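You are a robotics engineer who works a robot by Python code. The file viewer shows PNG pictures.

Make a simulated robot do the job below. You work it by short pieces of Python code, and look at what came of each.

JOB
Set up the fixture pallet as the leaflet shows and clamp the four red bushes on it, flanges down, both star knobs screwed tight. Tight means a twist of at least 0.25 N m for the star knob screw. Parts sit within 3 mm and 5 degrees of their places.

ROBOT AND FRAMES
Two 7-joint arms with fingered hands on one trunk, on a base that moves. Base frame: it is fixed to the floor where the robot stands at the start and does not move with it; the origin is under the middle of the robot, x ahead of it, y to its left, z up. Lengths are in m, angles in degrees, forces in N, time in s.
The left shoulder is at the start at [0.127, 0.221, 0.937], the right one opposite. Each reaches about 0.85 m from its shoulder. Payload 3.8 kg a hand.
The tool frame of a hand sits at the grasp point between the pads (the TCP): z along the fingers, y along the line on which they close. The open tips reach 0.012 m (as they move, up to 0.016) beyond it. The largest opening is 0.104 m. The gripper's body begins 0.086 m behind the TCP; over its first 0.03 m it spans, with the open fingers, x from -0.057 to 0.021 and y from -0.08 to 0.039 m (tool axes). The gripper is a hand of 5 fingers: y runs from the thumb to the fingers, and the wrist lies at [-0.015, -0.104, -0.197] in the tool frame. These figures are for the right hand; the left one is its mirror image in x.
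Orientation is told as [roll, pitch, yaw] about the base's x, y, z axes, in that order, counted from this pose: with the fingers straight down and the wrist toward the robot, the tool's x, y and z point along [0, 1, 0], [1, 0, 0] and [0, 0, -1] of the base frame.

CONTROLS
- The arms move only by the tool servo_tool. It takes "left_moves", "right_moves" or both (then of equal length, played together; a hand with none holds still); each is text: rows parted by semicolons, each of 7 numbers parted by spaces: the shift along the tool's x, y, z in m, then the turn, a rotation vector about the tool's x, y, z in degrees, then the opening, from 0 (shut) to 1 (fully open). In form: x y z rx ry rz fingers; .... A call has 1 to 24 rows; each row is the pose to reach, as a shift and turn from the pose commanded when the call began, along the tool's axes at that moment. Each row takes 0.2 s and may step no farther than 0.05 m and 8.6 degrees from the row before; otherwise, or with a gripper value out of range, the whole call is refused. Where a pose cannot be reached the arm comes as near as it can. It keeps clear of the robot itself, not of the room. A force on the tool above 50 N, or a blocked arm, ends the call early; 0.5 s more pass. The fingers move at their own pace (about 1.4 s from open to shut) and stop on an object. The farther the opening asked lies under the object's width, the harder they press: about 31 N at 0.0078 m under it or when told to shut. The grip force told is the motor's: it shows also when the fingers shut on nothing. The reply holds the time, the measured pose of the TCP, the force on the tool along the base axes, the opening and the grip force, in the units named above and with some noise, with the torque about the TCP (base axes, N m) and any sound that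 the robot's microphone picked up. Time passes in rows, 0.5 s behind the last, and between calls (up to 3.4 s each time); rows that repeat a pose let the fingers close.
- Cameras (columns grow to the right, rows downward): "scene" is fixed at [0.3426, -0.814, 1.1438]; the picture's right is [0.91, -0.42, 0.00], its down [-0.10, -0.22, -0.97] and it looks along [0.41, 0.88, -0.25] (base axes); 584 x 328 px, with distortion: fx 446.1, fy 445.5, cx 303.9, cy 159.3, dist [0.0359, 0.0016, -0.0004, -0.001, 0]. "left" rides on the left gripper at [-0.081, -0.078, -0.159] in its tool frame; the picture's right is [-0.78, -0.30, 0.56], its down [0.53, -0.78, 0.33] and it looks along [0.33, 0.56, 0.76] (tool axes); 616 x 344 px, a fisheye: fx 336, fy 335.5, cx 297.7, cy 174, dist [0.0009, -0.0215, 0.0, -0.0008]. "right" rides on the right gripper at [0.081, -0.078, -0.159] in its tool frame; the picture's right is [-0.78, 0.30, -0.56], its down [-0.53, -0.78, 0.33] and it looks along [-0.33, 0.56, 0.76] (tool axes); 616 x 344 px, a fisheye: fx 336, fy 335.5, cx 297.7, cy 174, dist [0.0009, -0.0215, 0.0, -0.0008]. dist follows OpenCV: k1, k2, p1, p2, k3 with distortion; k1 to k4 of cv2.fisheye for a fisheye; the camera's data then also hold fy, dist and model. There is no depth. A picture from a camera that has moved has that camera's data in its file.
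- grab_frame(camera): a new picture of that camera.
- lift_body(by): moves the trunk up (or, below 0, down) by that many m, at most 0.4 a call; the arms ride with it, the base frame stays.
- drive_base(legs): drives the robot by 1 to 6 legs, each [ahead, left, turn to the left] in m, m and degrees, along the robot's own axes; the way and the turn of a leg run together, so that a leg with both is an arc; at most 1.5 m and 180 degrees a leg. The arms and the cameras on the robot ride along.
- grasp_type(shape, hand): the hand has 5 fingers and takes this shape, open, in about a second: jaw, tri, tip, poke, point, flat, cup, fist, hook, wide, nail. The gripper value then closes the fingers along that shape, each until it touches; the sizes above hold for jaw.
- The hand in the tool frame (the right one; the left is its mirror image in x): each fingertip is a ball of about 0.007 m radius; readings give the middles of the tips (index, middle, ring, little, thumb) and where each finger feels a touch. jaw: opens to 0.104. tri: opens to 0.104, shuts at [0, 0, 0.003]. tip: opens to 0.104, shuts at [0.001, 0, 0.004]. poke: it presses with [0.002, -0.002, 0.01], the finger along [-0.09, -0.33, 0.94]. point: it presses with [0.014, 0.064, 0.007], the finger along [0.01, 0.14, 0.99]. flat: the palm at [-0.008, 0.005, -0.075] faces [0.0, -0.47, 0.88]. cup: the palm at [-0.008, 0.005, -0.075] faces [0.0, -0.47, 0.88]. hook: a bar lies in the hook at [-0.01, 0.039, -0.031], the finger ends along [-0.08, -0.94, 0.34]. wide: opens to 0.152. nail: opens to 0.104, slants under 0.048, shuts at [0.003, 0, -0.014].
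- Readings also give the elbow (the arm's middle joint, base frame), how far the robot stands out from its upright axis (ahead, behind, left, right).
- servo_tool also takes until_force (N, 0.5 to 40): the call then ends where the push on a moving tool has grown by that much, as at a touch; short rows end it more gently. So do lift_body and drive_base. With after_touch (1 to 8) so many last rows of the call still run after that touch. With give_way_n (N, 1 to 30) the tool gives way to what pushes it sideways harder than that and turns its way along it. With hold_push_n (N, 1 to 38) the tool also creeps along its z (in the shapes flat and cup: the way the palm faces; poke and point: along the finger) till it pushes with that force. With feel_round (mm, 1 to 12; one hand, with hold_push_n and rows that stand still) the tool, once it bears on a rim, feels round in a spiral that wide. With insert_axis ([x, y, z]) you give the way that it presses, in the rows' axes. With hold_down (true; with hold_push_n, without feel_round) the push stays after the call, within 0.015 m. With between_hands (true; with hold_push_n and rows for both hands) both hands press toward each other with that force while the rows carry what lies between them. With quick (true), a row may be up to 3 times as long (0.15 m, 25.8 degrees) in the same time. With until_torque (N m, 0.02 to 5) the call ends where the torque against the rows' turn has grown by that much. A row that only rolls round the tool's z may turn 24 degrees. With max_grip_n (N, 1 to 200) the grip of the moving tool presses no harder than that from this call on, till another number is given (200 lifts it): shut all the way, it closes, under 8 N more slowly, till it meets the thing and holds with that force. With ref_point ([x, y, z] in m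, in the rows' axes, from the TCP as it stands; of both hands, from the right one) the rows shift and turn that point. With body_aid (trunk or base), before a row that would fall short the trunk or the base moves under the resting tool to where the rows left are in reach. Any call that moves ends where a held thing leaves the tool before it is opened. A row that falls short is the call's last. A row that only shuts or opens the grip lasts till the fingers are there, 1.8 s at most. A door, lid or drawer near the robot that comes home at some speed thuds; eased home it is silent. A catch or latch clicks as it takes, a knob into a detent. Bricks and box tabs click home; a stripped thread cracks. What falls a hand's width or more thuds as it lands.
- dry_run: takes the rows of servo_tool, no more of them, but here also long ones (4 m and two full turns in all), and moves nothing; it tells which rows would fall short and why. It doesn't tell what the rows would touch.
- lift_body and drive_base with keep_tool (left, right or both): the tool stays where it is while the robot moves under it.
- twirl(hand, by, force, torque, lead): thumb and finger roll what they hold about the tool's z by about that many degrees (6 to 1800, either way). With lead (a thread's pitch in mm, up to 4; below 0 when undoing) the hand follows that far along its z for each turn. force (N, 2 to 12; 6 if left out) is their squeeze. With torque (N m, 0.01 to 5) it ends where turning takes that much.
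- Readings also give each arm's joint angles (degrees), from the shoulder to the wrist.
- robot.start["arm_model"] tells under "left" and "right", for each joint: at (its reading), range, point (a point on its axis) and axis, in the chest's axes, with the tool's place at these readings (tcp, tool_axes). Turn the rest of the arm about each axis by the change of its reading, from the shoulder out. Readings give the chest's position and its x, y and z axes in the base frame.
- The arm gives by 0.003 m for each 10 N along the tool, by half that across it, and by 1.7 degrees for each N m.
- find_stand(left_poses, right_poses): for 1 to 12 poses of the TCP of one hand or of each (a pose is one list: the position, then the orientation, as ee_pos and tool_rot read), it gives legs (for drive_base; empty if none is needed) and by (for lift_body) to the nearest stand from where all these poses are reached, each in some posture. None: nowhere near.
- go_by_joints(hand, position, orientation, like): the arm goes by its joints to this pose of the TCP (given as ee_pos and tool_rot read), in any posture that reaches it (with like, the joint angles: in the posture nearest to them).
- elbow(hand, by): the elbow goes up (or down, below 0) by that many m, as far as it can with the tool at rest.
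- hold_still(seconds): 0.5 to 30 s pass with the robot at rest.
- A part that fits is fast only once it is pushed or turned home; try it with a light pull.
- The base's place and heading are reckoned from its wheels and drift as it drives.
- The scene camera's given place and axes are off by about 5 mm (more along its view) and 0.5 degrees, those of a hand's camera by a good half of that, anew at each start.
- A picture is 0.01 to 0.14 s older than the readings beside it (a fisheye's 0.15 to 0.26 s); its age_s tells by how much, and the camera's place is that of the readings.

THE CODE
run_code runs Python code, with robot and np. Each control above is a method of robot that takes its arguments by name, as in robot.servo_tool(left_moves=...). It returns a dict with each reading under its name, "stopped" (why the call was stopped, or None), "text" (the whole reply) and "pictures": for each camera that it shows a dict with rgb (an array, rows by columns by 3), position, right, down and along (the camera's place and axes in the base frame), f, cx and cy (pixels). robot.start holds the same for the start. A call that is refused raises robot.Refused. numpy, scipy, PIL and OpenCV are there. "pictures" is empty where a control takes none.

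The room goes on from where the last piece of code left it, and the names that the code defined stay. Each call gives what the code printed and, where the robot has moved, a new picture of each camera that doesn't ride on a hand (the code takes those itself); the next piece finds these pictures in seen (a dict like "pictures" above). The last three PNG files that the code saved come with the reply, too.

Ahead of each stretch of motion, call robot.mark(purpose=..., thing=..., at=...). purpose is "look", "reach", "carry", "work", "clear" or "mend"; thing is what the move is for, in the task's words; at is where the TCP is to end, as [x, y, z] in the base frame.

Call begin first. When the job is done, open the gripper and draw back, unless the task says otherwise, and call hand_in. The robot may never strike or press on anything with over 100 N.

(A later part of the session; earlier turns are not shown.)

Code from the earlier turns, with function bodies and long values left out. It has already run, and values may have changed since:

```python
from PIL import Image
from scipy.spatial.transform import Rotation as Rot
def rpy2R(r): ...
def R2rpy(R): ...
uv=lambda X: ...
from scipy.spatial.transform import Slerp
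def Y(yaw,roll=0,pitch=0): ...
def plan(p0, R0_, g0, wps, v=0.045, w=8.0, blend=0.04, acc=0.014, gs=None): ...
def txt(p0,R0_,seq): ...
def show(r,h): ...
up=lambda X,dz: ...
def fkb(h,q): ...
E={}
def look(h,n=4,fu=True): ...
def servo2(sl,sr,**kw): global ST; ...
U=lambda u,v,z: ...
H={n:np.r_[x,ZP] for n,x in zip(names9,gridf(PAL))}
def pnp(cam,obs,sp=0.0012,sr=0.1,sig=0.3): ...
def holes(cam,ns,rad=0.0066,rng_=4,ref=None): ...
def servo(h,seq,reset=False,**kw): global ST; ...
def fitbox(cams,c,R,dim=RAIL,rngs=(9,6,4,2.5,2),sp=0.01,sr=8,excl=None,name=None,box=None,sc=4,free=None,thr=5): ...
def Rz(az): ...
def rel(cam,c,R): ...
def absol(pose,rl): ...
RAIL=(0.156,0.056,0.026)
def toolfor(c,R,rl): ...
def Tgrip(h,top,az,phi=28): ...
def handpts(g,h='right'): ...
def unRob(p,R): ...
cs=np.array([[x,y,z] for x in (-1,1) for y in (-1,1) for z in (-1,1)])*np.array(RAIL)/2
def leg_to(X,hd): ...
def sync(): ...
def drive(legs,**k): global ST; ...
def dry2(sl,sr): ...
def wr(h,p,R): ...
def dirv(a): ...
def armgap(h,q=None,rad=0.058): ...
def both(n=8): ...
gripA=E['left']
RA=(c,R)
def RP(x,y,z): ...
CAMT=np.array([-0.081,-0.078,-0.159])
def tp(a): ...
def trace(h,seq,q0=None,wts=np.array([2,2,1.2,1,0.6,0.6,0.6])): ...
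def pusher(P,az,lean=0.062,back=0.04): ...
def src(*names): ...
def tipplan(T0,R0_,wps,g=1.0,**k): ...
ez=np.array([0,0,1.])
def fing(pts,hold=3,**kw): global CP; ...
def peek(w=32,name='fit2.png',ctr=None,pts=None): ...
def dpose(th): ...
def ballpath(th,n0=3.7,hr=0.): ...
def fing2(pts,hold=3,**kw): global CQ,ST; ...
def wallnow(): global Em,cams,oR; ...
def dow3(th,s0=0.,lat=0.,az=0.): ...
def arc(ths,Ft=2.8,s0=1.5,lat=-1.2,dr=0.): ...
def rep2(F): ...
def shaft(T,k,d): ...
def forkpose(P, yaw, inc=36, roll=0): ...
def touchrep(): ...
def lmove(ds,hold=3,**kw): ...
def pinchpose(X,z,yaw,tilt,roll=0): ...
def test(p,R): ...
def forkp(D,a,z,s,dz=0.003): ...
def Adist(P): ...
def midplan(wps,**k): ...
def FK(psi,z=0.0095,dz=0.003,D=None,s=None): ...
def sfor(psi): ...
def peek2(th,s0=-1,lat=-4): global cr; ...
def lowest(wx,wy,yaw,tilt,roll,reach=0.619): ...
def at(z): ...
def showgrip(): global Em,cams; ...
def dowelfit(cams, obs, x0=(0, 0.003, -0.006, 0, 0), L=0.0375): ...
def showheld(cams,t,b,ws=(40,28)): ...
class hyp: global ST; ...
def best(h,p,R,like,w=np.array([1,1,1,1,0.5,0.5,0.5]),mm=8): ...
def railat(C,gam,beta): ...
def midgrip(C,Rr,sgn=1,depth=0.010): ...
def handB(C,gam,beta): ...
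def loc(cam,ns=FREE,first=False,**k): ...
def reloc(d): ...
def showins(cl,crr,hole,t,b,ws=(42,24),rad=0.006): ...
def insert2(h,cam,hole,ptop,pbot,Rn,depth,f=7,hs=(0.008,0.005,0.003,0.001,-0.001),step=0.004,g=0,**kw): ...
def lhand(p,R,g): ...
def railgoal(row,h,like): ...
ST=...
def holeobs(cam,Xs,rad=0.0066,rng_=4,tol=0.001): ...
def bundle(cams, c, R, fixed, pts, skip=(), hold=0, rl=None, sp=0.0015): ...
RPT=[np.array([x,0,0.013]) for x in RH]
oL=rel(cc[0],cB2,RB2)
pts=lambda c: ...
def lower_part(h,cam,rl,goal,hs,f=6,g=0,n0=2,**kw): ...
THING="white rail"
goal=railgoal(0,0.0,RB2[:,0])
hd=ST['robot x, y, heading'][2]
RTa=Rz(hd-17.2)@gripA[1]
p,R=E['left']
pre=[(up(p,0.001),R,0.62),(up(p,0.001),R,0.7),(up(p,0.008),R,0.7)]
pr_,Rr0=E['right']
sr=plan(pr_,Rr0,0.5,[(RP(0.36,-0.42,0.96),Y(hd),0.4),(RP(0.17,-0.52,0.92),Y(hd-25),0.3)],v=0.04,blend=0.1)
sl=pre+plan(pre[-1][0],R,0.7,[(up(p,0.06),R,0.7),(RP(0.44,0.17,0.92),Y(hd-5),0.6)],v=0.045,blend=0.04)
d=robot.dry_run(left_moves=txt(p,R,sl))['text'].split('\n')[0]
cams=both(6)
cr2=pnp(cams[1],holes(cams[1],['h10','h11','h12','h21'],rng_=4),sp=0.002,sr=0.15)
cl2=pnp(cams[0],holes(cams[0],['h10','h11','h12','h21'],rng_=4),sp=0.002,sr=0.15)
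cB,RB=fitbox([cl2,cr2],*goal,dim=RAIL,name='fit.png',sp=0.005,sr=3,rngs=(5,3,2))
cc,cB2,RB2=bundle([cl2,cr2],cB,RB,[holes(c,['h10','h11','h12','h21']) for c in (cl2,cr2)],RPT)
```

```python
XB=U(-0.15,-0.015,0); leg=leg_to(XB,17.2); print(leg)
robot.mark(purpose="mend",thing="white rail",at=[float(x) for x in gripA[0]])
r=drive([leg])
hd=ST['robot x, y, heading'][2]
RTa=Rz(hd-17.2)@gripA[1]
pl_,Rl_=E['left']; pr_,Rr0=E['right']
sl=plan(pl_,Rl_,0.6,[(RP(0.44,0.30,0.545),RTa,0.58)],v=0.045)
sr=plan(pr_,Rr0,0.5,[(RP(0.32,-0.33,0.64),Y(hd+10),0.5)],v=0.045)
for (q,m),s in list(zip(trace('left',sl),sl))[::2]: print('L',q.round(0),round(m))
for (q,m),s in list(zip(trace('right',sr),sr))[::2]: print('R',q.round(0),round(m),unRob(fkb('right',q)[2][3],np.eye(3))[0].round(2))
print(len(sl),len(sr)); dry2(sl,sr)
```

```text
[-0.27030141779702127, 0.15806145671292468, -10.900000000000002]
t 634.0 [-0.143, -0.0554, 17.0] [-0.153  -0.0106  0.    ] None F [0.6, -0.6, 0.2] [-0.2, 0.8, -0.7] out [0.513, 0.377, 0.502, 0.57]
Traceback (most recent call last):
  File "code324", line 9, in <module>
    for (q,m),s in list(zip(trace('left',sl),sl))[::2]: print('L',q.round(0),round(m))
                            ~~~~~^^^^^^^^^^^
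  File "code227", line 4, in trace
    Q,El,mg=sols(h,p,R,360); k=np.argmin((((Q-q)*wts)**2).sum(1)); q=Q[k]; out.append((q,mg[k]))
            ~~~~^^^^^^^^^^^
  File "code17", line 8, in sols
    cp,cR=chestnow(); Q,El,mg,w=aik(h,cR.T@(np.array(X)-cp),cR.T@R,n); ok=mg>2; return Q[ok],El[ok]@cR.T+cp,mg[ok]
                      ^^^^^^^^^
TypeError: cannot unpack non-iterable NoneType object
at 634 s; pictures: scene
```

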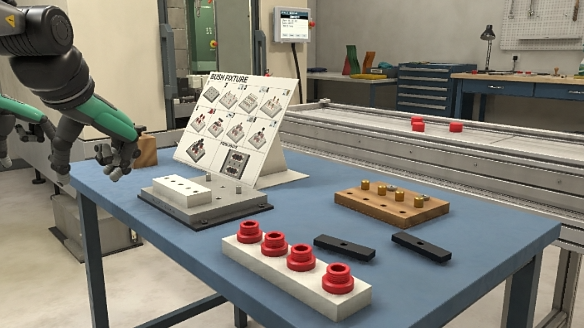

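```python
sl=plan(pl_,Rl_,0.6,[(RP(0.41,0.29,0.62),RTa,0.58)],v=0.045)
for (q,m),s in list(zip(trace('left',sl),sl))[::2]: print('L',q.round(0),round(m))
for (q,m),s in list(zip(trace('right',sr),sr))[::2]: print('R',q.round(0),round(m),unRob(fkb('right',q)[2][3],np.eye(3))[0].round(2))
if dry2(sl,sr):
    r=servo2(sl,sr)
    r=robot.lift_body(by=-0.34); ST=r; sync(); show(r,'left'); show(r,'right'); print(r['trunk travel left (down, up)'],r['stands out'])
    print(unRob(*E['left'])[0],unRob(*E['right'])[0],unRob(np.array(r['left_elbow']),np.eye(3))[0],unRob(np.array(r['right_elbow']),np.eye(3))[0])
```

```text
L [ 19.  49. -38. 121.  23. -70.  47.] 23
L [ 13.  55. -40. 115.  23. -53.  52.] 29
L [  8.  56. -44. 102.  22. -32.  57.] 42
L [  9.  52. -50.  83.  29. -11.  53.] 61
L [ 18.  47. -66.  61.  22.   9.  69.] 59
R [ 59.  78. -76. 118.  73. -41.  38.] 26 [ 0.11 -0.5   1.23]
R [ 56.  80. -84. 118.  60. -33.  43.] 26 [ 0.1  -0.51  1.22]
R [ 56.  78. -96. 114.  36. -24.  60.] 30 [ 0.1  -0.5   1.21]
R [  52.   74. -105.  106.    1.  -21.   89.] 38 [ 0.11 -0.5   1.19]
R [  45.   66. -109.   94.  -29.  -23.  117.] 38 [ 0.12 -0.48  1.16]
R [  43.   61. -112.   87.  -40.  -26.  128.] 35 [ 0.13 -0.47  1.14]
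every row is in reach
t 636.7 left [0.165  0.3417 0.6207] [-27.0, -3.0, 21.4] F [0.1, -0.3, -0.2] T [-0.03, 0.01, -0.02] gap 0.0609 grip 0.2 q [27.1, 46.0, -82.6, 55.8, 48.2, 15.6, 53.7] stopped: None
    left joints allow a turn about the tool's z of: [30.0, -10.0]
    right joints allow a turn about the tool's z of: [210.0, -300.0]
t 636.7 right [ 0.2604 -0.2765  0.6406] [0.2, -0.1, 27.1] F [-0.4, 0.7, -0.5] T [-0.02, 0.03, -0.01] gap 0.0524 grip 0.0 q [7.6, 61.0, -64.8, 87.2, -25.2, -17.5, 93.5] stopped: None
    left joints allow a turn about the tool's z of: [30.0, -10.0]
    right joints allow a turn about the tool's z of: [210.0, -300.0]
t 641.4 left [0.1643 0.3408 0.2829] [-27.1, -3.1, 21.2] F [-0.6, -0.1, 0.3] T [-0.01, -0.01, -0.01] gap 0.0609 grip 0.1 q [3.1, 56.8, -28.5, 92.0, 42.0, 5.5, 36.3] stopped: None
t 641.4 right [ 0.2606 -0.2772  0.3029] [-0.2, -0.3, 27.1] F [-0.6, -0.1, -0.1] T [0.0, 0.02, -0.01] gap 0.0524 grip 0.0 q [-26.6, 51.6, -5.0, 111.4, -18.3, -14.9, 60.5] stopped: None
[0.0, 0.456] [0.472, 0.377, 0.532, 0.525]
[0.4096 0.2891 0.2829] [ 0.321  -0.3301  0.3029] [0.0985 0.455  0.7089] [ 0.0188 -0.4514  0.7495]
at 641 s; pictures: scene
```

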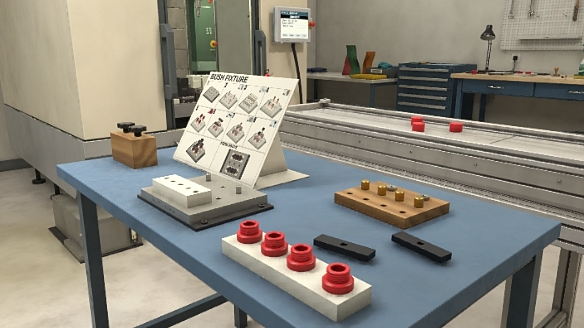

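```python
XB=U(0.15,-0.012,0); leg=leg_to(XB,17.2); print(leg)
print(armgap('left'),armgap('right'))
r=drive([leg]); print(armgap('left'),armgap('right'))
cam=look('left',6)
cA,RA_=fitbox([cam],RA[0],RA[1],dim=RAIL,name='fit.png',free=[0.008,0.008,0.0005,0.003,0.003,0.08]); print(uv(cA),cA[2])
Image.fromarray(cam['rgb'].astype(np.uint8)).resize((1232,688)).save('both.png')
```

```text
[0.30289352508765166, -0.0008056123329483432, 0.1999999999999993]
0.368 0.377
t 644.4 [0.1508, 0.0311, 17.0] [ 0.1533 -0.0149  0.    ] None F [0.3, -0.4, -0.4] [0.1, 0.0, -0.3] out [0.471, 0.389, 0.532, 0.525]
0.074 0.085
fitbox: shift [ 4.6 -0.2  0.1] turn [-1.6  0.   3.2] n 44 inl 34
[0.6066 0.2962 0.077 ] 0.07695014855617048
at 644 s; pictures: scene, fit.png, both.png
```

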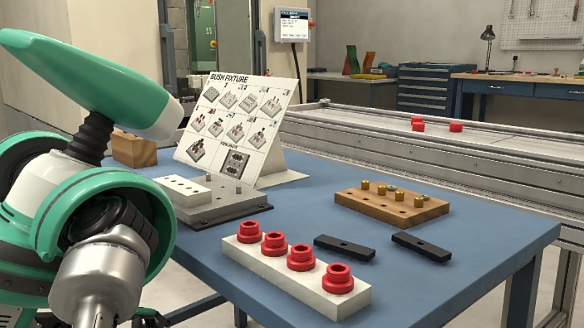

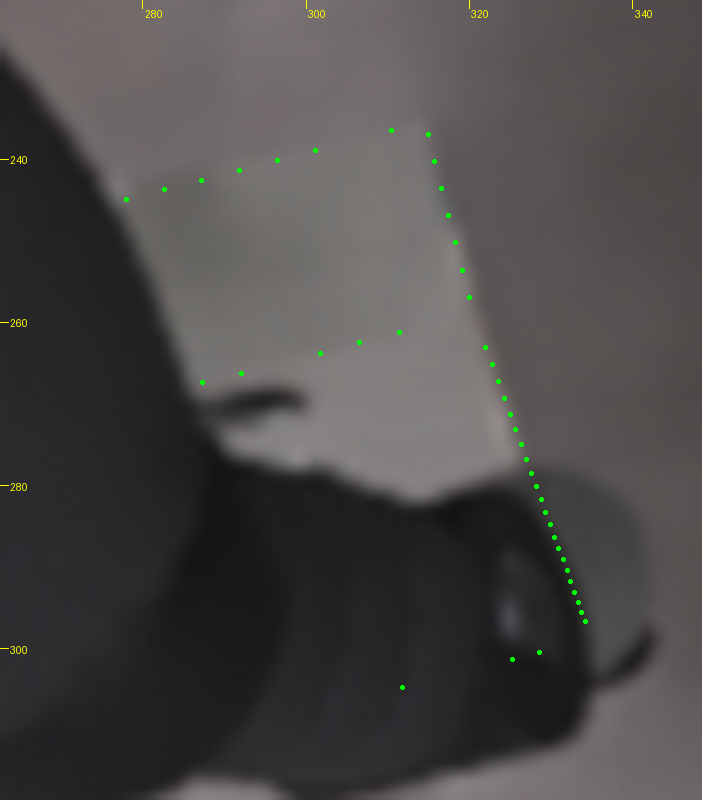

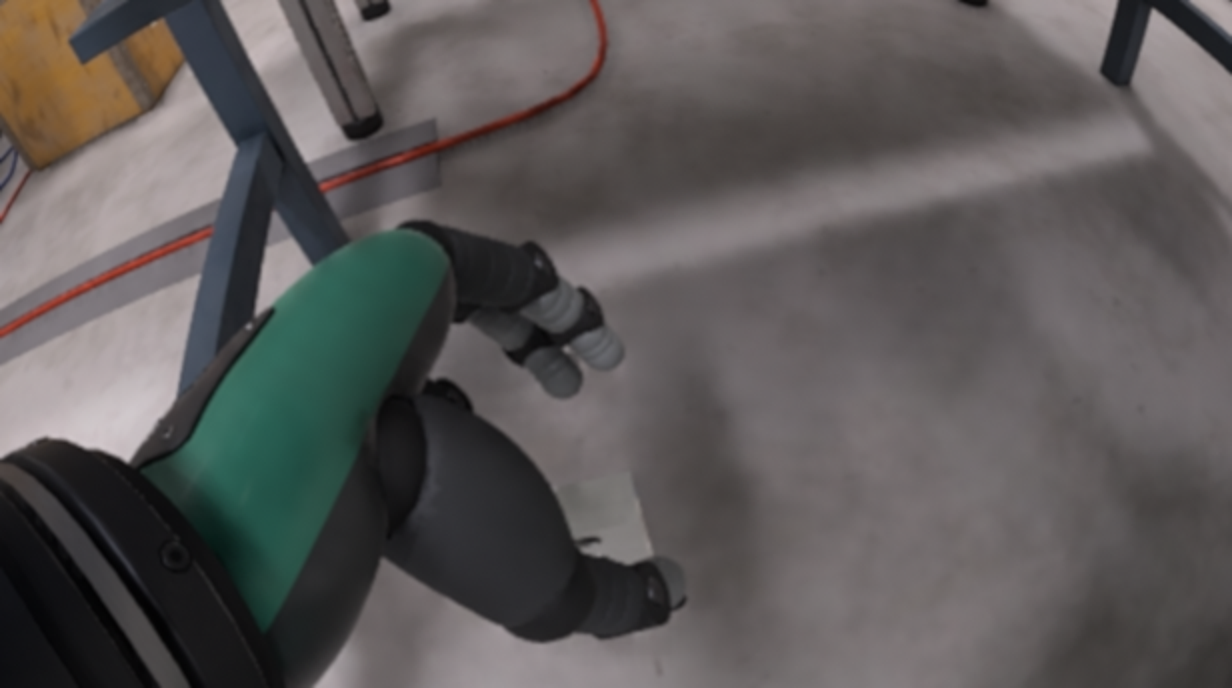

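```python
azA=np.degrees(np.arctan2(-RA_[1,2],-RA_[0,2])); print(azA)
topA=np.r_[cA[:2],0.142]
pg,Rg=Tgrip('left',topA,azA,28); print(wr('left',*unRob(pg,Rg)))
p,R=E['left']; pa=pg-Rg[:,2]*0.04+np.array([0,0,0.008])
seq=plan(p,R,0.58,[(pa,Rg,0.55)],v=0.03,acc=0.01)
full=seq+[(pg*k+pa*(1-k),Rg,0.55) for k in (0.5,1)]
for q,m in trace('left',full): print(q.round(0),round(m),armgap('left',q),uv(fkb('left',q)[2][3]).round(2),uv(fkb('left',q)[2][5]).round(2))
d=robot.dry_run(left_moves=txt(p,R,full))['text'].split('\n')[0]; print(d)
```

```text
15.417817136409587
(array([0.3522, 0.4227, 0.3118]), np.float64(0.6248452803507781))
Traceback (most recent call last):
  File "code327", line 7, in <module>
    for q,m in trace('left',full): print(q.round(0),round(m),armgap('left',q),uv(fkb('left',q)[2][3]).round(2),uv(fkb('left',q)[2][5]).round(2))
               ~~~~~^^^^^^^^^^^^^
  File "code227", line 4, in trace
    Q,El,mg=sols(h,p,R,360); k=np.argmin((((Q-q)*wts)**2).sum(1)); q=Q[k]; out.append((q,mg[k]))
            ~~~~^^^^^^^^^^^
  File "code17", line 8, in sols
    cp,cR=chestnow(); Q,El,mg,w=aik(h,cR.T@(np.array(X)-cp),cR.T@R,n); ok=mg>2; return Q[ok],El[ok]@cR.T+cp,mg[ok]
                      ^^^^^^^^^
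TypeError: cannot unpack non-iterable NoneType object
at 644 s; pictures: none, as the robot has not moved
```

```python
def oTA(phi):
    p_,R_=Tgrip('left',np.array([0,0,0.142]),0,phi); n=np.array([1.,0,0]); a=-ez
    return R_.T@(np.array([0,0,0.078])-p_),R_.T@np.c_[a,np.cross(n,a),n]
RK2=np.array([45,35,-60,115,10,-70,90]); LK2=np.array([45,45,-55,115,50,-60,30])
for phi in (20,):
  o_=oTA(phi)
  for stand_ in ((0.14,-0.14,28),(0.12,-0.10,17)):
    with hyp(*stand_):
      res=[]
      for u_ in (0.52,0.60):
       for v_ in (-0.28,-0.2,-0.12,-0.04):
        for beta in (52,62):
         for gam in (-30,-50,-70,-90,-110):
            C,Rr=railat(U(u_,v_,0.96),gam,beta); pr_,Rr_=midgrip(C,Rr,sgn=-1); pl_,Rl_=toolfor(C,Rr,o_)
            bl=best('left',pl_,Rl_,LK2,mm=15); br=best('right',pr_,Rr_,RK2,mm=15)
            if bl is not None and br is not None:
                res.append((np.abs(bl[0]-LK2).sum()+np.abs(br[0]-RK2).sum()*0.7,u_,v_,beta,gam,bl[0].round(0),br[0].round(0),uv(bl[2]).round(2),uv(br[2]).round(2)))
      res.sort(key=lambda x:x[0]); print(phi,stand_,len(res))
      for x in res[:7]: print('  ',*x[1:])
```

```text
20 (0.14, -0.14, 28) 45
   0.52 -0.28 62 -30 [ 42.  25. -67. 115.  48. -38.  19.] [ 41.  77. -70.  98. -23.  53. 143.] [0.28 0.21 1.06] [ 0.31 -0.62  1.2 ]
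   0.52 -0.2 62 -30 [ 39.  38. -60. 121.  65. -35.   6.] [ 42.  69. -70. 102. -32.  44. 153.] [0.24 0.27 1.08] [ 0.34 -0.6   1.18]
   0.52 -0.28 52 -30 [ 38.  30. -69. 117.  46. -22.  14.] [ 45.  81. -72. 105. -32.  46. 146.] [0.25 0.23 1.06] [ 0.31 -0.63  1.22]
   0.52 -0.2 62 -50 [ 41.  30. -54. 105.  97. -53. -32.] [ 37.  79. -72. 117. -13.  18. 141.] [0.27 0.23 1.07] [ 0.3  -0.62  1.2 ]
   0.52 -0.04 62 -50 [ 37.  48. -42. 102. 119. -64. -51.] [ 42.  53. -74. 114.  58. -11.  67.] [0.21 0.3  1.11] [ 0.37 -0.54  1.12]
   0.52 -0.12 62 -50 [ 39.  40. -48. 105. 108. -57. -42.] [ 59.  68. -94. 117.  -3.   5. 134.] [0.24 0.28 1.09] [ 0.36 -0.59  1.19]
   0.52 -0.28 62 -50 [ 44.  19. -60. 100.  88. -49. -24.] [ 46.  89. -84. 112.  -0.  31. 128.] [0.3  0.18 1.07] [ 0.28 -0.64  1.24]
20 (0.12, -0.1, 17) 53
   0.52 -0.2 62 -30 [ 39.  43. -61. 123.  50. -32.  23.] [ 52.  54. -72.  86. -38.  57. 156.] [0.29 0.3  1.09] [ 0.29 -0.54  1.15]
   0.52 -0.2 52 -30 [ 34.  48. -62. 124.  44. -16.  22.] [ 30.  47. -39.  93. 110. -65. -10.] [0.26 0.32 1.09] [ 0.26 -0.53  1.09]
   0.52 -0.28 62 -30 [ 41.  27. -63. 115.  37. -38.  30.] [ 51.  59. -70.  80. -34.  67. 149.] [0.32 0.23 1.06] [ 0.27 -0.56  1.16]
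   0.52 -0.04 62 -70 [ 41.  45. -41.  91. 122. -79. -59.] [ 30.  44. -64. 116.  19. -22.  99.] [0.29 0.31 1.11] [ 0.25 -0.51  1.07]
   0.52 -0.12 62 -70 [ 44.  36. -46.  91. 115. -73. -53.] [ 33.  60. -66. 119.  28. -11.  97.] [0.32 0.27 1.09] [ 0.23 -0.56  1.13]
   0.52 -0.12 62 -30 [ 38.  59. -57. 126.  72. -24.   6.] [ 31.  35. -41.  88. 109. -64.  -6.] [0.25 0.36 1.14] [ 0.28 -0.48  1.06]
   0.6 -0.2 62 -30 [ 44.  35. -56. 106.  67. -34.   4.] [ 43.  29. -36.  60. 111. -80. -18.] [0.32 0.26 1.09] [ 0.32 -0.45  1.08]
at 644 s; pictures: none, as the robot has not moved
```

```python
o_=oTA(20)
for stand_ in ((0.14,-0.14,28),(0.14,-0.12,20)):
    with hyp(*stand_):
      res=[]
      for u_ in (0.5,0.56,0.62):
       for v_ in (-0.12,-0.05,0.02,0.09):
        for beta in (45,55):
         for gam in (-60,-75,-90,-105):
            C,Rr=railat(U(u_,v_,0.97),gam,beta); pr_,Rr_=midgrip(C,Rr,sgn=-1); pl_,Rl_=toolfor(C,Rr,o_)
            bl=best('left',pl_,Rl_,np.array([45,40,-45,95,115,-70,-50]),mm=18); br=best('right',pr_,Rr_,np.array([50,45,-75,115,30,-45,100]),mm=18)
            if bl is not None and br is not None and br[0][5]<-22:
                res.append((np.abs(bl[0]-LK2).sum()+np.abs(br[0]-RK2).sum()*0.7,u_,v_,beta,gam,bl[0].round(0),br[0].round(0),uv(bl[2]).round(2),uv(br[2]).round(2)))
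      res.sort(key=lambda x:x[0]); print(stand_,len(res))
      for x in res[:7]: print('  ',*x[1:])
```

```text
(0.14, -0.14, 28) 23
   0.5 0.02 55 -60 [ 37.  51. -40.  91. 133. -81. -68.] [ 44.  42. -77. 121.   9. -36. 114.] [0.21 0.31 1.12] [ 0.39 -0.5   1.09]
   0.56 -0.05 55 -60 [ 46.  36. -45.  81. 125. -79. -64.] [ 46.  53. -74. 117.  26. -23. 101.] [0.27 0.26 1.1 ] [ 0.38 -0.54  1.13]
   0.56 0.02 55 -60 [ 47.  40. -43.  74. 129. -87. -69.] [ 48.  40. -75. 111.  21. -30. 104.] [0.26 0.28 1.11] [ 0.4  -0.49  1.1 ]
   0.5 0.02 45 -60 [ 35.  51. -42.  85. 143. -83. -79.] [ 48.  39. -78. 122.  15. -49. 106.] [0.2  0.31 1.11] [ 0.41 -0.48  1.1 ]
   0.56 -0.05 45 -60 [ 42.  35. -43.  76. 133. -81. -75.] [ 50.  51. -74. 120.  29. -37.  95.] [0.26 0.26 1.09] [ 0.39 -0.53  1.13]
   0.5 0.09 55 -60 [ 39.  54. -39.  81. 136. -90. -74.] [ 45.  28. -77. 111.   8. -41. 112.] [0.2  0.32 1.13] [ 0.4  -0.43  1.07]
   0.56 0.02 45 -60 [ 44.  39. -42.  68. 137. -90. -78.] [ 51.  37. -75. 113.  25. -43.  98.] [0.26 0.28 1.1 ] [ 0.42 -0.47  1.11]
(0.14, -0.12, 20) 34
   0.5 -0.05 55 -60 [ 33.  58. -43. 105. 134. -62. -65.] [ 44.  51. -77. 124.  24. -25.  98.] [0.24 0.34 1.13] [ 0.32 -0.55  1.12]
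   0.5 0.02 55 -60 [ 31.  65. -41. 100. 142. -70. -73.] [ 45.  37. -78. 118.  18. -33. 103.] [0.22 0.36 1.16] [ 0.35 -0.49  1.09]
   0.56 0.02 55 -60 [ 38.  52. -39.  85. 134. -79. -69.] [ 51.  35. -78. 107.  32. -27.  93.] [0.27 0.32 1.12] [ 0.37 -0.47  1.1 ]
   0.56 -0.05 45 -60 [ 35.  47. -41.  86. 139. -72. -76.] [ 52.  45. -76. 115.  39. -35.  84.] [0.27 0.3  1.1 ] [ 0.36 -0.52  1.13]
   0.56 -0.05 55 -75 [ 48.  35. -44.  73. 126. -90. -69.] [ 44.  46. -75. 120.   7. -36. 119.] [0.33 0.26 1.11] [ 0.33 -0.52  1.1 ]
   0.5 0.02 55 -75 [ 40.  52. -42.  87. 135. -90. -73.] [ 41.  34. -80. 122.  -4. -50. 124.] [0.27 0.32 1.12] [ 0.34 -0.47  1.07]
   0.56 -0.12 45 -60 [ 36.  40. -44.  89. 133. -65. -71.] [ 52.  58. -75. 119.  50. -28.  73.] [0.29 0.28 1.08] [ 0.32 -0.57  1.16]
at 644 s; pictures: none, as the robot has not moved
```

```python
pg,Rg=Tgrip('left',topA,azA,20); print(wr('left',*unRob(pg,Rg)))
p,R=E['left']; pa=pg-Rg[:,2]*0.035+np.array([0,0,0.008])
seq=plan(p,R,0.58,[(pa,Rg,0.55)],v=0.03,acc=0.01)
full=seq+[(pg*k+pa*(1-k),Rg,0.55) for k in (0.5,1)]
for q,m in trace('left',full): print(q.round(0),round(m),armgap('left',q),uv(fkb('left',q)[2][3]).round(2),uv(fkb('left',q)[2][5]).round(2))
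d=robot.dry_run(left_moves=txt(p,R,full))['text'].split('\n')[0]; print(d)
if 'every row' in d:
    robot.mark(purpose="mend",thing="white rail",at=[float(x) for x in pg])
    r=servo('left',seq+[seq[-1]]*2); print(armgap('left'))
    cam=look('left',6)
    cA,RA_=fitbox([cam],cA,RA_,dim=RAIL,name='fit.png',free=[0.006,0.006,0.0005,0.001,0.001,0.06]); print(uv(cA),cA[2])
```

```text
(array([0.3515, 0.398 , 0.325 ]), np.float64(0.6051179475689183))
[  7.  57. -32.  89.  40.   6.  38.] 55 0.073 [0.26 0.44 0.7 ] [0.45 0.37 0.44]
[ 13.  56. -37.  85.  34.   7.  45.] 59 0.07 [0.28 0.44 0.69] [0.46 0.38 0.43]
[ 21.  54. -45.  77.  24.   8.  55.] 67 0.064 [0.3  0.43 0.68] [0.47 0.38 0.41]
[ 28.  51. -51.  68.  12.  10.  66.] 66 0.057 [0.32 0.42 0.66] [0.49 0.39 0.39]
[ 33.  48. -54.  61.   7.  12.  71.] 59 0.05 [0.33 0.41 0.66] [0.5  0.39 0.37]
[ 35.  46. -56.  57.   5.  13.  73.] 55 0.046 [0.34 0.4  0.65] [0.51 0.39 0.37]
[ 37.  41. -57.  49.   4.  16.  72.] 47 0.042 [0.35 0.38 0.63] [0.51 0.39 0.35]
[ 40.  35. -58.  38.   3.  20.  70.] 36 0.036 [0.36 0.35 0.62] [0.51 0.38 0.33]
every row is in reach
t 646.1 left [0.4889 0.4757 0.1844] [-19.8, 0.2, 15.6] F [0.8, 0.6, 0.0] T [0.0, 0.01, -0.02] gap 0.0567 grip 0.0 q [41.5, 48.3, -69.6, 57.2, 31.7, 14.0, 53.7] stopped: None
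    left_mean force: [0.02, 0.23, -0.25]
    left joints allow a turn about the tool's z of: [30.0, -150.0]
    meas-aim mm [-1.   0.5 -1.3] deg [0.14 0.25 0.18] meas-chain [-1.   0.5 -1.3]
0.032
fitbox: shift [-0.6  2.6 -0. ] turn [ 1.7 -0.  -3. ] n 78 inl 73
[0.6067 0.2988 0.0769] 0.0769381817060835
at 646 s; pictures: scene, fit.png
```

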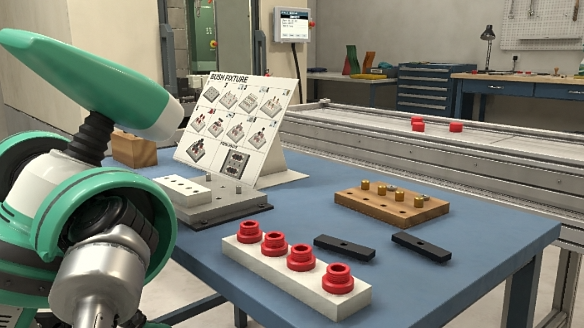

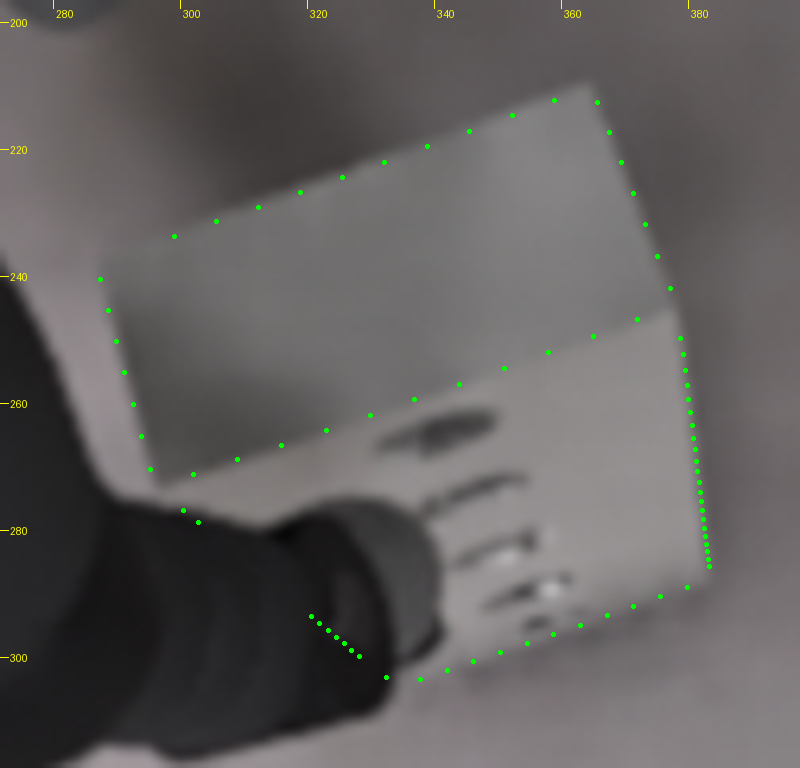

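```python
azA=np.degrees(np.arctan2(-RA_[1,2],-RA_[0,2])); topA=cA-RA_[:,0]*0.064; topA[2]=0.142; print(azA)
pg,Rg=Tgrip('left',topA,azA,20)
p,R=E['left']; seq=plan(p,R,0.55,[(pg-Rg[:,2]*0.015,Rg,0.52),(pg,Rg,0.5)],v=0.018,acc=0.007,blend=0.008)+[(pg,Rg,0.0)]*3
d=robot.dry_run(left_moves=txt(p,R,seq))['text'].split('\n')[0]; print(d,[armgap('left',q) for q,m in trace('left',seq)][-1])
if 'every row' in d:
    r=servo('left',seq,max_grip_n=28); print(r['left_fingertips'],armgap('left'))
    cam=look('left',4); c_,R_=fitbox([cam],cA,RA_,dim=RAIL,name='fit.png',sp=0.004,sr=4)
    nrm=-R_[:,2]; R_=np.c_[R_[:,0],np.cross(nrm,R_[:,0]),nrm]; oA=rel(cam,c_,R_); print((oA[0]*1000).round(1),oA[1].round(3))
```

```text
12.459655047749584
every row is in reach 0.021
t 649.6 left [0.4941 0.4651 0.1453] [-20.1, -0.1, 12.4] F [1.4, -1.0, 2.0] T [0.02, -0.14, -0.02] gap 0.0155 grip 20.9 q [47.6, 35.8, -79.2, 34.9, 26.7, 24.9, 61.0] stopped: None
    left_mean force: [0.72, 0.02, 0.66]
    left_touch: [[-0.0079, 0.0106, 0.0029], [0.0089, 0.0104, 0.0052], -, -, [0.0002, -0.0153, -0.002]]
    left joints allow a turn about the tool's z of: [10.0, -20.0]
    meas-aim mm [ 1.6 -0.9  0.5] deg [-0.08 -0.12 -0.06] meas-chain [ 0.9 -0.7  0.5]
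[[-0.0075, 0.015, 0.0037], [0.0062, 0.0139, 0.0035], [0.0245, -0.0077, -0.0593], [0.0356, -0.0079, -0.0663], [0.0017, -0.0152, 0.002]] 0.017
fitbox: shift [-2.6 -0.7  2. ] turn [-0.8  2.3 -2.3] n 67 inl 61
[22.7 -5.1 61.7] [[ 0.343  0.939 -0.023]
 [-0.043  0.04   0.998]
 [ 0.938 -0.341  0.054]]
at 650 s; pictures: scene, fit.png
```

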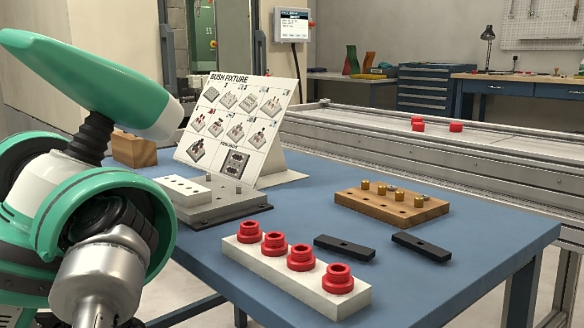

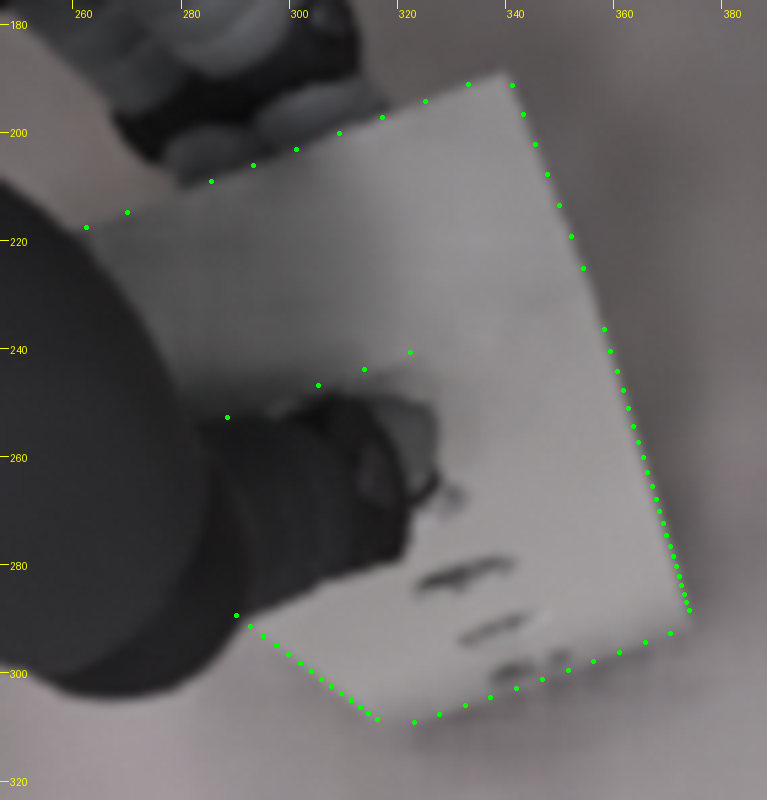

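```python
p,R=E['left']; bk=-np.r_[dirv(17),0]
seq=[(up(p,z)+bk*b,R,0) for z,b in ((0.0,0),(0.003,0.0),(0.009,0.004),(0.015,0.012),(0.018,0.018))]
print([armgap('left',q) for q,m in trace('left',seq)])
robot.mark(purpose="carry",thing="white rail",at=[float(x) for x in up(H['h21'],0.1)])
r=servo('left',seq); print(armgap('left'))
XB=U(-0.17,-0.12,0); leg=leg_to(XB,22); print(leg)
if r['left_gripper_force']>22:
    r=drive([leg]); print(r['left_gripper_force'],r.get('left_touch'))
    hd=ST['robot x, y, heading'][2]
    pl_,Rl_=E['left']; pr_,Rr0=E['right']
    C_,Rr=railat(RP(0.43,0.24,0.60),hd-35,85); plT,RlT=toolfor(C_,Rr,oA); print(unRob(plT,RlT)[0],R2rpy(RlT))
    sl=plan(pl_,Rl_,0,[(plT,RlT,0)],v=0.045)
    sr=plan(pr_,Rr0,0.5,[(RP(0.43,-0.27,0.62),rpy2R([20,5,hd+15]),0.6)],v=0.045)
    for (q,m),s in list(zip(trace('left',sl),sl))[::2]: print('L',q.round(0),round(m))
    for (q,m),s in list(zip(trace('right',sr),sr))[::2]: print('R',q.round(0),round(m))
    print(len(sl),len(sr)); dry2(sl,sr)
```

```text
[np.float64(0.017), np.float64(0.017), np.float64(0.02), np.float64(0.024), np.float64(0.027)]
t 651.1 left [0.4764 0.4609 0.1616] [-19.9, 0.1, 12.4] F [-0.4, -0.3, -2.6] T [0.02, -0.02, -0.01] gap 0.0154 grip 27.7 q [42.2, 43.8, -73.0, 49.7, 29.4, 19.2, 54.4] stopped: None
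    left_touch: [[-0.0101, 0.0112, 0.0035], [0.0108, 0.0094, 0.0044], -, -, [-0.001, -0.0163, 0.0001]]
    left joints allow a turn about the tool's z of: [20.0, -70.0]
    meas-aim mm [ 0.1  1.  -1.1] deg [ 0.15  0.23 -0.05] meas-chain [ 0.4  0.3 -1.3]
0.029
[-0.32722014858359416, -0.0921216076772072, 5.0]
t 653.7 [-0.1219, -0.1634, 22.1] [-0.1648 -0.12    0.    ] None F [0.1, -0.3, -2.0] [-0.2, 0.1, 0.2] out [0.489, 0.371, 0.466, 0.525]
28.0 [[-0.0111, 0.0104, 0.0033], [0.0074, 0.0095, 0.0052], None, None, [-0.0004, -0.0151, -0.001]]
[0.4271 0.242  0.6659] [-20.2833  -7.475  -10.5626]
L [ 41.  47. -72.  55.  31.  17.  52.] 53
L [ 38.  61. -69.  78.  40.  10.  42.] 66
L [ 36.  75. -65.  99.  49.   5.  33.] 45
L [ 52.  89. -77. 115.  42.   3.  44.] 29
L [ 37. 103. -55. 128.   2.   5.  89.] 16
L [ 41. 118. -49. 137.   2.  12.  99.] 7
L [ 46. 129. -44. 141.   2.  20. 106.] 3
R [-28.  53.  -3. 113. -13. -15.  58.] 31
R [-39.  60.  11. 125.  10. -19.  45.] 19
R [-47.  58.  32. 135.  47. -29.  19.] 9
R [-44.  58.  48. 141.  70. -43.  12.] 3
R [-40.  62.  58. 141.  84. -53.  14.] 3
14 10
every row is in reach
at 654 s; pictures: scene
```

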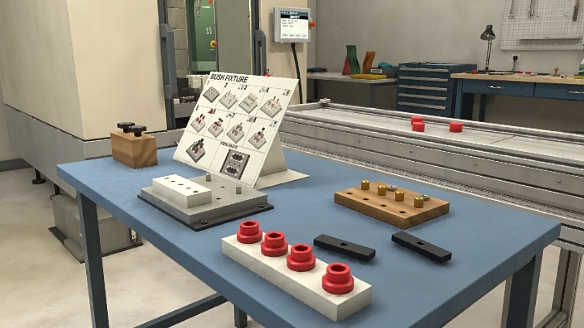

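```python
C_,Rr=railat(RP(0.43,0.22,0.33),hd-15,86); plT,RlT=toolfor(C_,Rr,oA)
sl=plan(pl_,Rl_,0,[(plT,RlT,0)],v=0.045)
for (q,m),s in list(zip(trace('left',sl),sl))[::2]: print('L',q.round(0),round(m))
d=robot.dry_run(left_moves=txt(pl_,Rl_,sl))['text'].split('\n')[0]; print(d)
if 'every row' in d:
    r=servo('left',sl)
    r=robot.lift_body(by=0.34); ST=r; sync(); show(r,'left'); show(r,'right'); print(r['trunk travel left (down, up)'])
    pl_,Rl_=E['left']; pr_,Rr0=E['right']
    C_,Rr=railat(RP(0.42,0.14,0.97),hd-45,85); plT,RlT=toolfor(C_,Rr,oA); print(unRob(plT,RlT)[0],R2rpy(RlT))
    sl=plan(pl_,Rl_,0,[(plT,RlT,0)],v=0.045)
    sr=plan(pr_,Rr0,0.5,[(RP(0.44,-0.22,0.97),rpy2R([25,5,hd+5]),0.6)],v=0.045)
    for (q,m),s in list(zip(trace('left',sl),sl))[::2]: print('L',q.round(0),round(m))
    for (q,m),s in list(zip(trace('right',sr),sr))[::2]: print('R',q.round(0),round(m))
    print(len(sl),len(sr)); dry2(sl,sr)
```

```text
L [ 41.  47. -72.  56.  33.  17.  50.] 54
L [ 33.  58. -63.  80.  57.   8.  23.] 64
L [ 33.  71. -64. 102. 119.  10. -38.] 42
L [ 37.  79. -66. 117. 140.  14. -57.] 24
every row is in reach
t 655.6 left [0.1921 0.2016 0.3961] [-19.9, -6.4, 9.6] F [0.7, 0.1, -2.5] T [0.04, -0.05, 0.0] gap 0.0136 grip 28.2 q [-5.7, 63.6, -14.7, 119.3, 27.9, -13.8, 40.4] stopped: None
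    left_touch: [[-0.0098, 0.011, 0.0035], [0.0072, 0.0094, 0.0037], -, -, [-0.0006, -0.0161, -0.0003]]
    left joints allow a turn about the tool's z of: [10.0, -90.0]
    meas-aim mm [ 0.7 -0.3  0.2] deg [0.32 0.13 0.21] meas-chain [ 0.7 -0.3  0.2]
t 660.4 left [0.1926 0.2012 0.7346] [-19.9, -6.5, 9.5] F [0.1, 0.2, -2.5] T [0.0, 0.0, 0.0] gap 0.013 grip 28.2 q [18.6, 56.2, -58.5, 88.7, 58.2, -9.7, 19.9] stopped: None
    left_touch: [[-0.0096, 0.0098, 0.0035], [0.0068, 0.0079, 0.0043], -, -, [-0.0031, -0.0171, -0.0004]]
t 660.4 right [ 0.2934 -0.3458  0.6415] [-0.2, -0.2, 31.9] F [-0.5, -0.5, 0.0] T [-0.02, 0.01, 0.0] gap 0.0524 grip 0.0 q [-15.6, 47.7, -27.8, 87.2, 12.4, -15.7, 33.7] stopped: None
[-0.34, 0.116]
[0.4175 0.1425 1.0359] [-20.2833  -7.475  -20.5626]
L [ 19.  58. -59.  91.  59. -11.  20.] 53
L [ 20.  63. -55. 101.  68. -18.  11.] 43
L [ 22.  68. -48. 111.  78. -29.   4.] 33
L [ 25.  68. -39. 117.  86. -42.  -0.] 27
L [ 30.  65. -34. 118.  91. -53.  -2.] 26
R [-16.  49. -28.  90.  14. -17.  34.] 50
R [-16.  55. -24. 100.  27. -25.  31.] 44
R [-15.  59. -17. 110.  41. -34.  28.] 34
R [-10.  60. -12. 116.  52. -45.  28.] 28
R [ -0.  58. -10. 118.  60. -57.  30.] 26
R [  6.  55.  -9. 118.  63. -63.  32.] 26
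10 11
every row is in reach
at 660 s; pictures: scene
```

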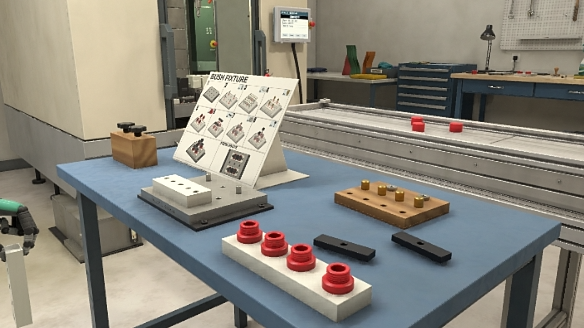

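```python
r=servo2(sl,sr)
XB=U(0.14,-0.12,0); leg=leg_to(XB,22); print(leg)
cA_,RAh=absol(E['left'],oA); print('lowest',(cA_+cs@RAh.T)[:,2].min())
r=drive([leg]); r=robot.hold_still(seconds=0.5); ST=r
cams=both(8)
Image.fromarray(np.hstack([cams[0]['rgb'],cams[1]['rgb']]).astype(np.uint8)).resize((1848,516)).save('both.png')
ob=holes(cams[1],['h10','h11','h12','h21'],rng_=6)
```

```text
t 663.0 left [0.2117 0.1278 1.0372] [-20.6, -7.7, -20.3] F [-1.5, -0.7, -1.9] T [0.0, -0.01, 0.0] gap 0.0145 grip 28.1 q [46.7, 70.9, -51.6, 118.2, 98.1, -47.4, -3.0] stopped: None
    left_touch: [[-0.0099, 0.0096, 0.0026], [0.0092, 0.01, 0.0044], -, -, [0.0009, -0.0172, -0.0012]]
    left joints allow a turn about the tool's z of: [170.0, -160.0]
    right joints allow a turn about the tool's z of: [140.0, -190.0]
t 663.0 right [ 0.3691 -0.2016  0.9696] [24.8, 5.3, 27.0] F [0.4, -0.5, 1.2] T [0.02, 0.05, 0.01] gap 0.0603 grip 0.0 q [13.8, 67.4, -22.9, 117.4, 68.4, -52.6, 37.4] stopped: None
    left joints allow a turn about the tool's z of: [170.0, -160.0]
    right joints allow a turn about the tool's z of: [140.0, -190.0]
[0.3034193415711703, -0.02583205490371943, -0.10000000000000142]
lowest 0.891893301718461
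t 666.4 [0.1705, -0.0727, 22.1] [ 0.1414 -0.1199  0.    ] None F [0.8, -0.6, -1.7] [0.0, 0.1, 0.5] out [0.514, 0.367, 0.564, 0.564]
   h10 [3.5 3.4] 6.7 0.16 40
   h11 [3.4 2.9] 6.5 0.29 40
   h12 [3.2 2.1] 5.9 0.19 40
   h21 [2.4 2.8] 6.4 0.24 40
at 667 s; pictures: scene, both.png
```

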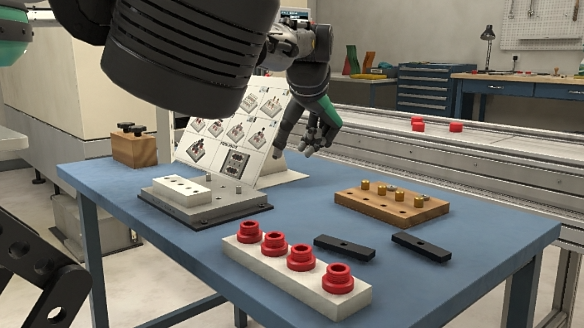

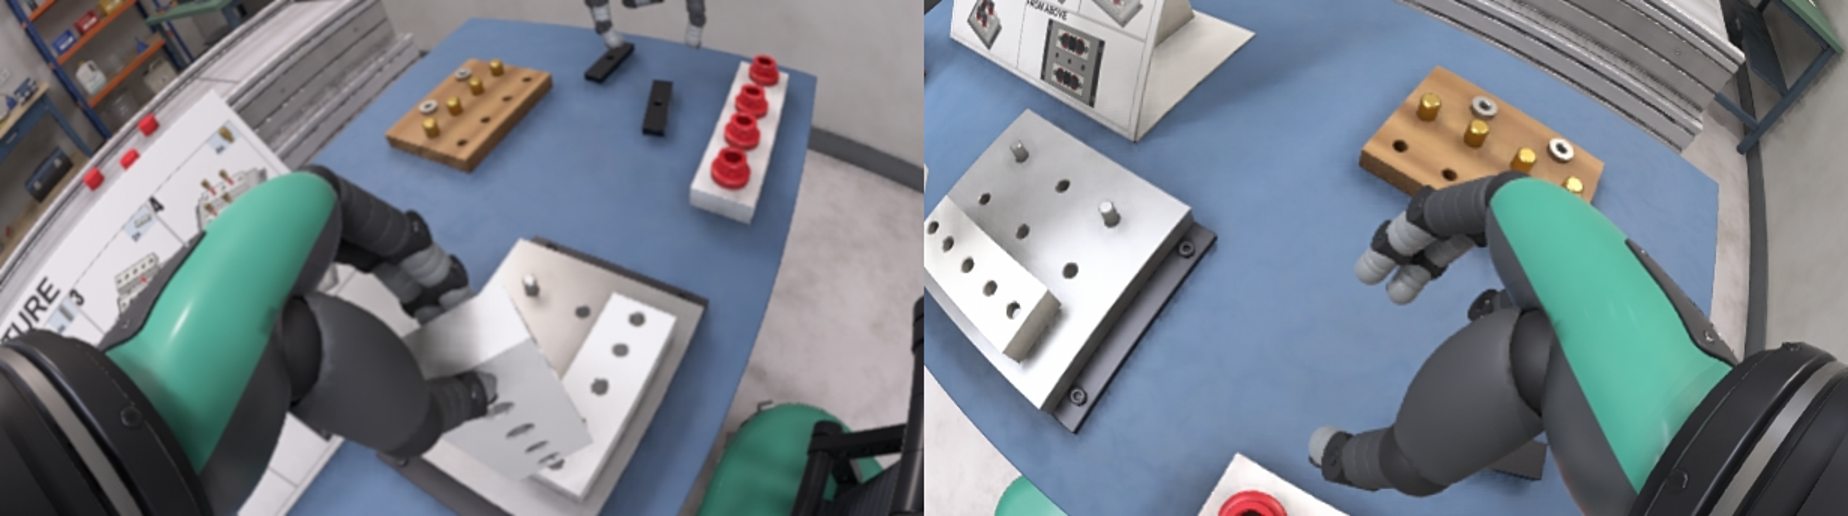

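```python
reloc(np.array([0.0031,0.0028,0]))
cA_,RAh=absol(cams[0]['tool'],oA); cA_,RAh=fitbox([cams[0]],cA_,RAh,dim=RAIL,sp=0.003,sr=3,rngs=(6,4,2.5,2)); oA=rel(cams[0],cA_,RAh); print((oA[0]*1000).round(1),oA[1].round(3))
C_,Rr=railat(U(0.55,-0.03,0.975),-65,52)
plh,Rlh=toolfor(C_,Rr,oA); prg,Rrg=midgrip(C_,Rr,sgn=-1,depth=0.008); prp=prg+Rr[:,2]*0.05
sl=plan(*E['left'],0,[(plh,Rlh,0)],v=0.03,w=6.5,acc=0.01); sr=plan(*E['right'],0.6,[(prp,Rrg,0.74)],v=0.035,w=7.5,acc=0.012)
n=max(len(sl),len(sr)); sl+= [sl[-1]]*(n-len(sl)); sr+=[sr[-1]]*(n-len(sr))
RCAM=np.array([0.081,-0.078,-0.159])
for (ql,ml),(qr,mr),a,b in zip(trace('left',sl),trace('right',sr),sl,sr):
    cB,RB=absol(a[:2],oA); P=np.vstack([b[0]+handpts(b[2])@b[1].T,b[0]+b[1]@RCAM]); d=np.linalg.norm(np.maximum(np.abs((P-cB)@RB)-np.array(RAIL)/2,0),axis=1)
    print(ql.round(0),round(ml),'|',qr.round(0),round(mr),'hand-rail %.3f'%(d[:-1].min()-0.008),'rail low %.3f'%(cB+cs@RB.T)[:,2].min(),'cams %.2f'%np.linalg.norm(P[-1]-a[0]-a[1]@CAMT),'Lcam',uv(a[0]+a[1]@CAMT).round(2),round((a[0]+a[1]@CAMT)[2],2))
dry2(sl,sr+[(prg,Rrg,0.74)])
```

```text
fitbox: shift [ 1.3 -1.5 -5.3] turn [-2.6  0.8  8.7] n 48 inl 44
[23.7 -4.1 67.2] [[ 0.313  0.942  0.121]
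 [-0.037 -0.115  0.993]
 [ 0.949 -0.315 -0.001]]
[ 47.  71. -53. 118. 101. -46.  -7.] 26 | [ 14.  67. -24. 118.  67. -52.  39.] 26 hand-rail 0.297 rail low 0.886 cams 0.42 Lcam [0.45 0.11 1.2 ] 1.2
[ 48.  71. -54. 116. 106. -46. -14.] 28 | [ 15.  65. -25. 120.  66. -51.  43.] 24 hand-rail 0.270 rail low 0.886 cams 0.41 Lcam [0.45 0.11 1.2 ] 1.2
[ 47.  70. -54. 113. 113. -46. -24.] 31 | [ 16.  62. -28. 121.  63. -50.  47.] 23 hand-rail 0.230 rail low 0.885 cams 0.40 Lcam [0.45 0.12 1.19] 1.19
[ 47.  68. -54. 111. 120. -48. -34.] 33 | [ 18.  60. -31. 123.  60. -48.  52.] 21 hand-rail 0.191 rail low 0.886 cams 0.38 Lcam [0.45 0.13 1.18] 1.18
[ 47.  66. -54. 107. 126. -51. -44.] 37 | [ 19.  56. -33. 124.  55. -47.  57.] 20 hand-rail 0.155 rail low 0.887 cams 0.37 Lcam [0.45 0.14 1.17] 1.17
[ 47.  64. -55. 104. 131. -54. -52.] 33 | [ 20.  52. -36. 124.  51. -46.  62.] 20 hand-rail 0.121 rail low 0.889 cams 0.36 Lcam [0.46 0.15 1.16] 1.16
[ 48.  61. -56. 100. 135. -58. -59.] 29 | [ 21.  48. -40. 125.  46. -44.  67.] 19 hand-rail 0.086 rail low 0.891 cams 0.34 Lcam [0.46 0.16 1.15] 1.15
[ 49.  59. -57.  96. 138. -62. -66.] 26 | [ 22.  46. -42. 124.  42. -43.  71.] 20 hand-rail 0.061 rail low 0.894 cams 0.34 Lcam [0.47 0.17 1.14] 1.14
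[ 50.  56. -58.  92. 140. -67. -71.] 24 | [ 23.  44. -43. 124.  40. -42.  73.] 20 hand-rail 0.047 rail low 0.897 cams 0.34 Lcam [0.48 0.18 1.13] 1.13
[ 51.  53. -58.  88. 142. -72. -77.] 22 | [ 23.  44. -43. 124.  40. -42.  73.] 20 hand-rail 0.041 rail low 0.901 cams 0.34 Lcam [0.49 0.18 1.12] 1.12
[ 51.  50. -58.  85. 143. -75. -80.] 21 | [ 23.  44. -43. 124.  40. -42.  73.] 20 hand-rail 0.036 rail low 0.904 cams 0.34 Lcam [0.5  0.18 1.12] 1.12
[ 52.  49. -59.  84. 144. -77. -81.] 20 | [ 23.  44. -43. 124.  40. -42.  73.] 20 hand-rail 0.034 rail low 0.906 cams 0.35 Lcam [0.5  0.18 1.11] 1.11
every row is in reach
at 667 s; pictures: scene
```

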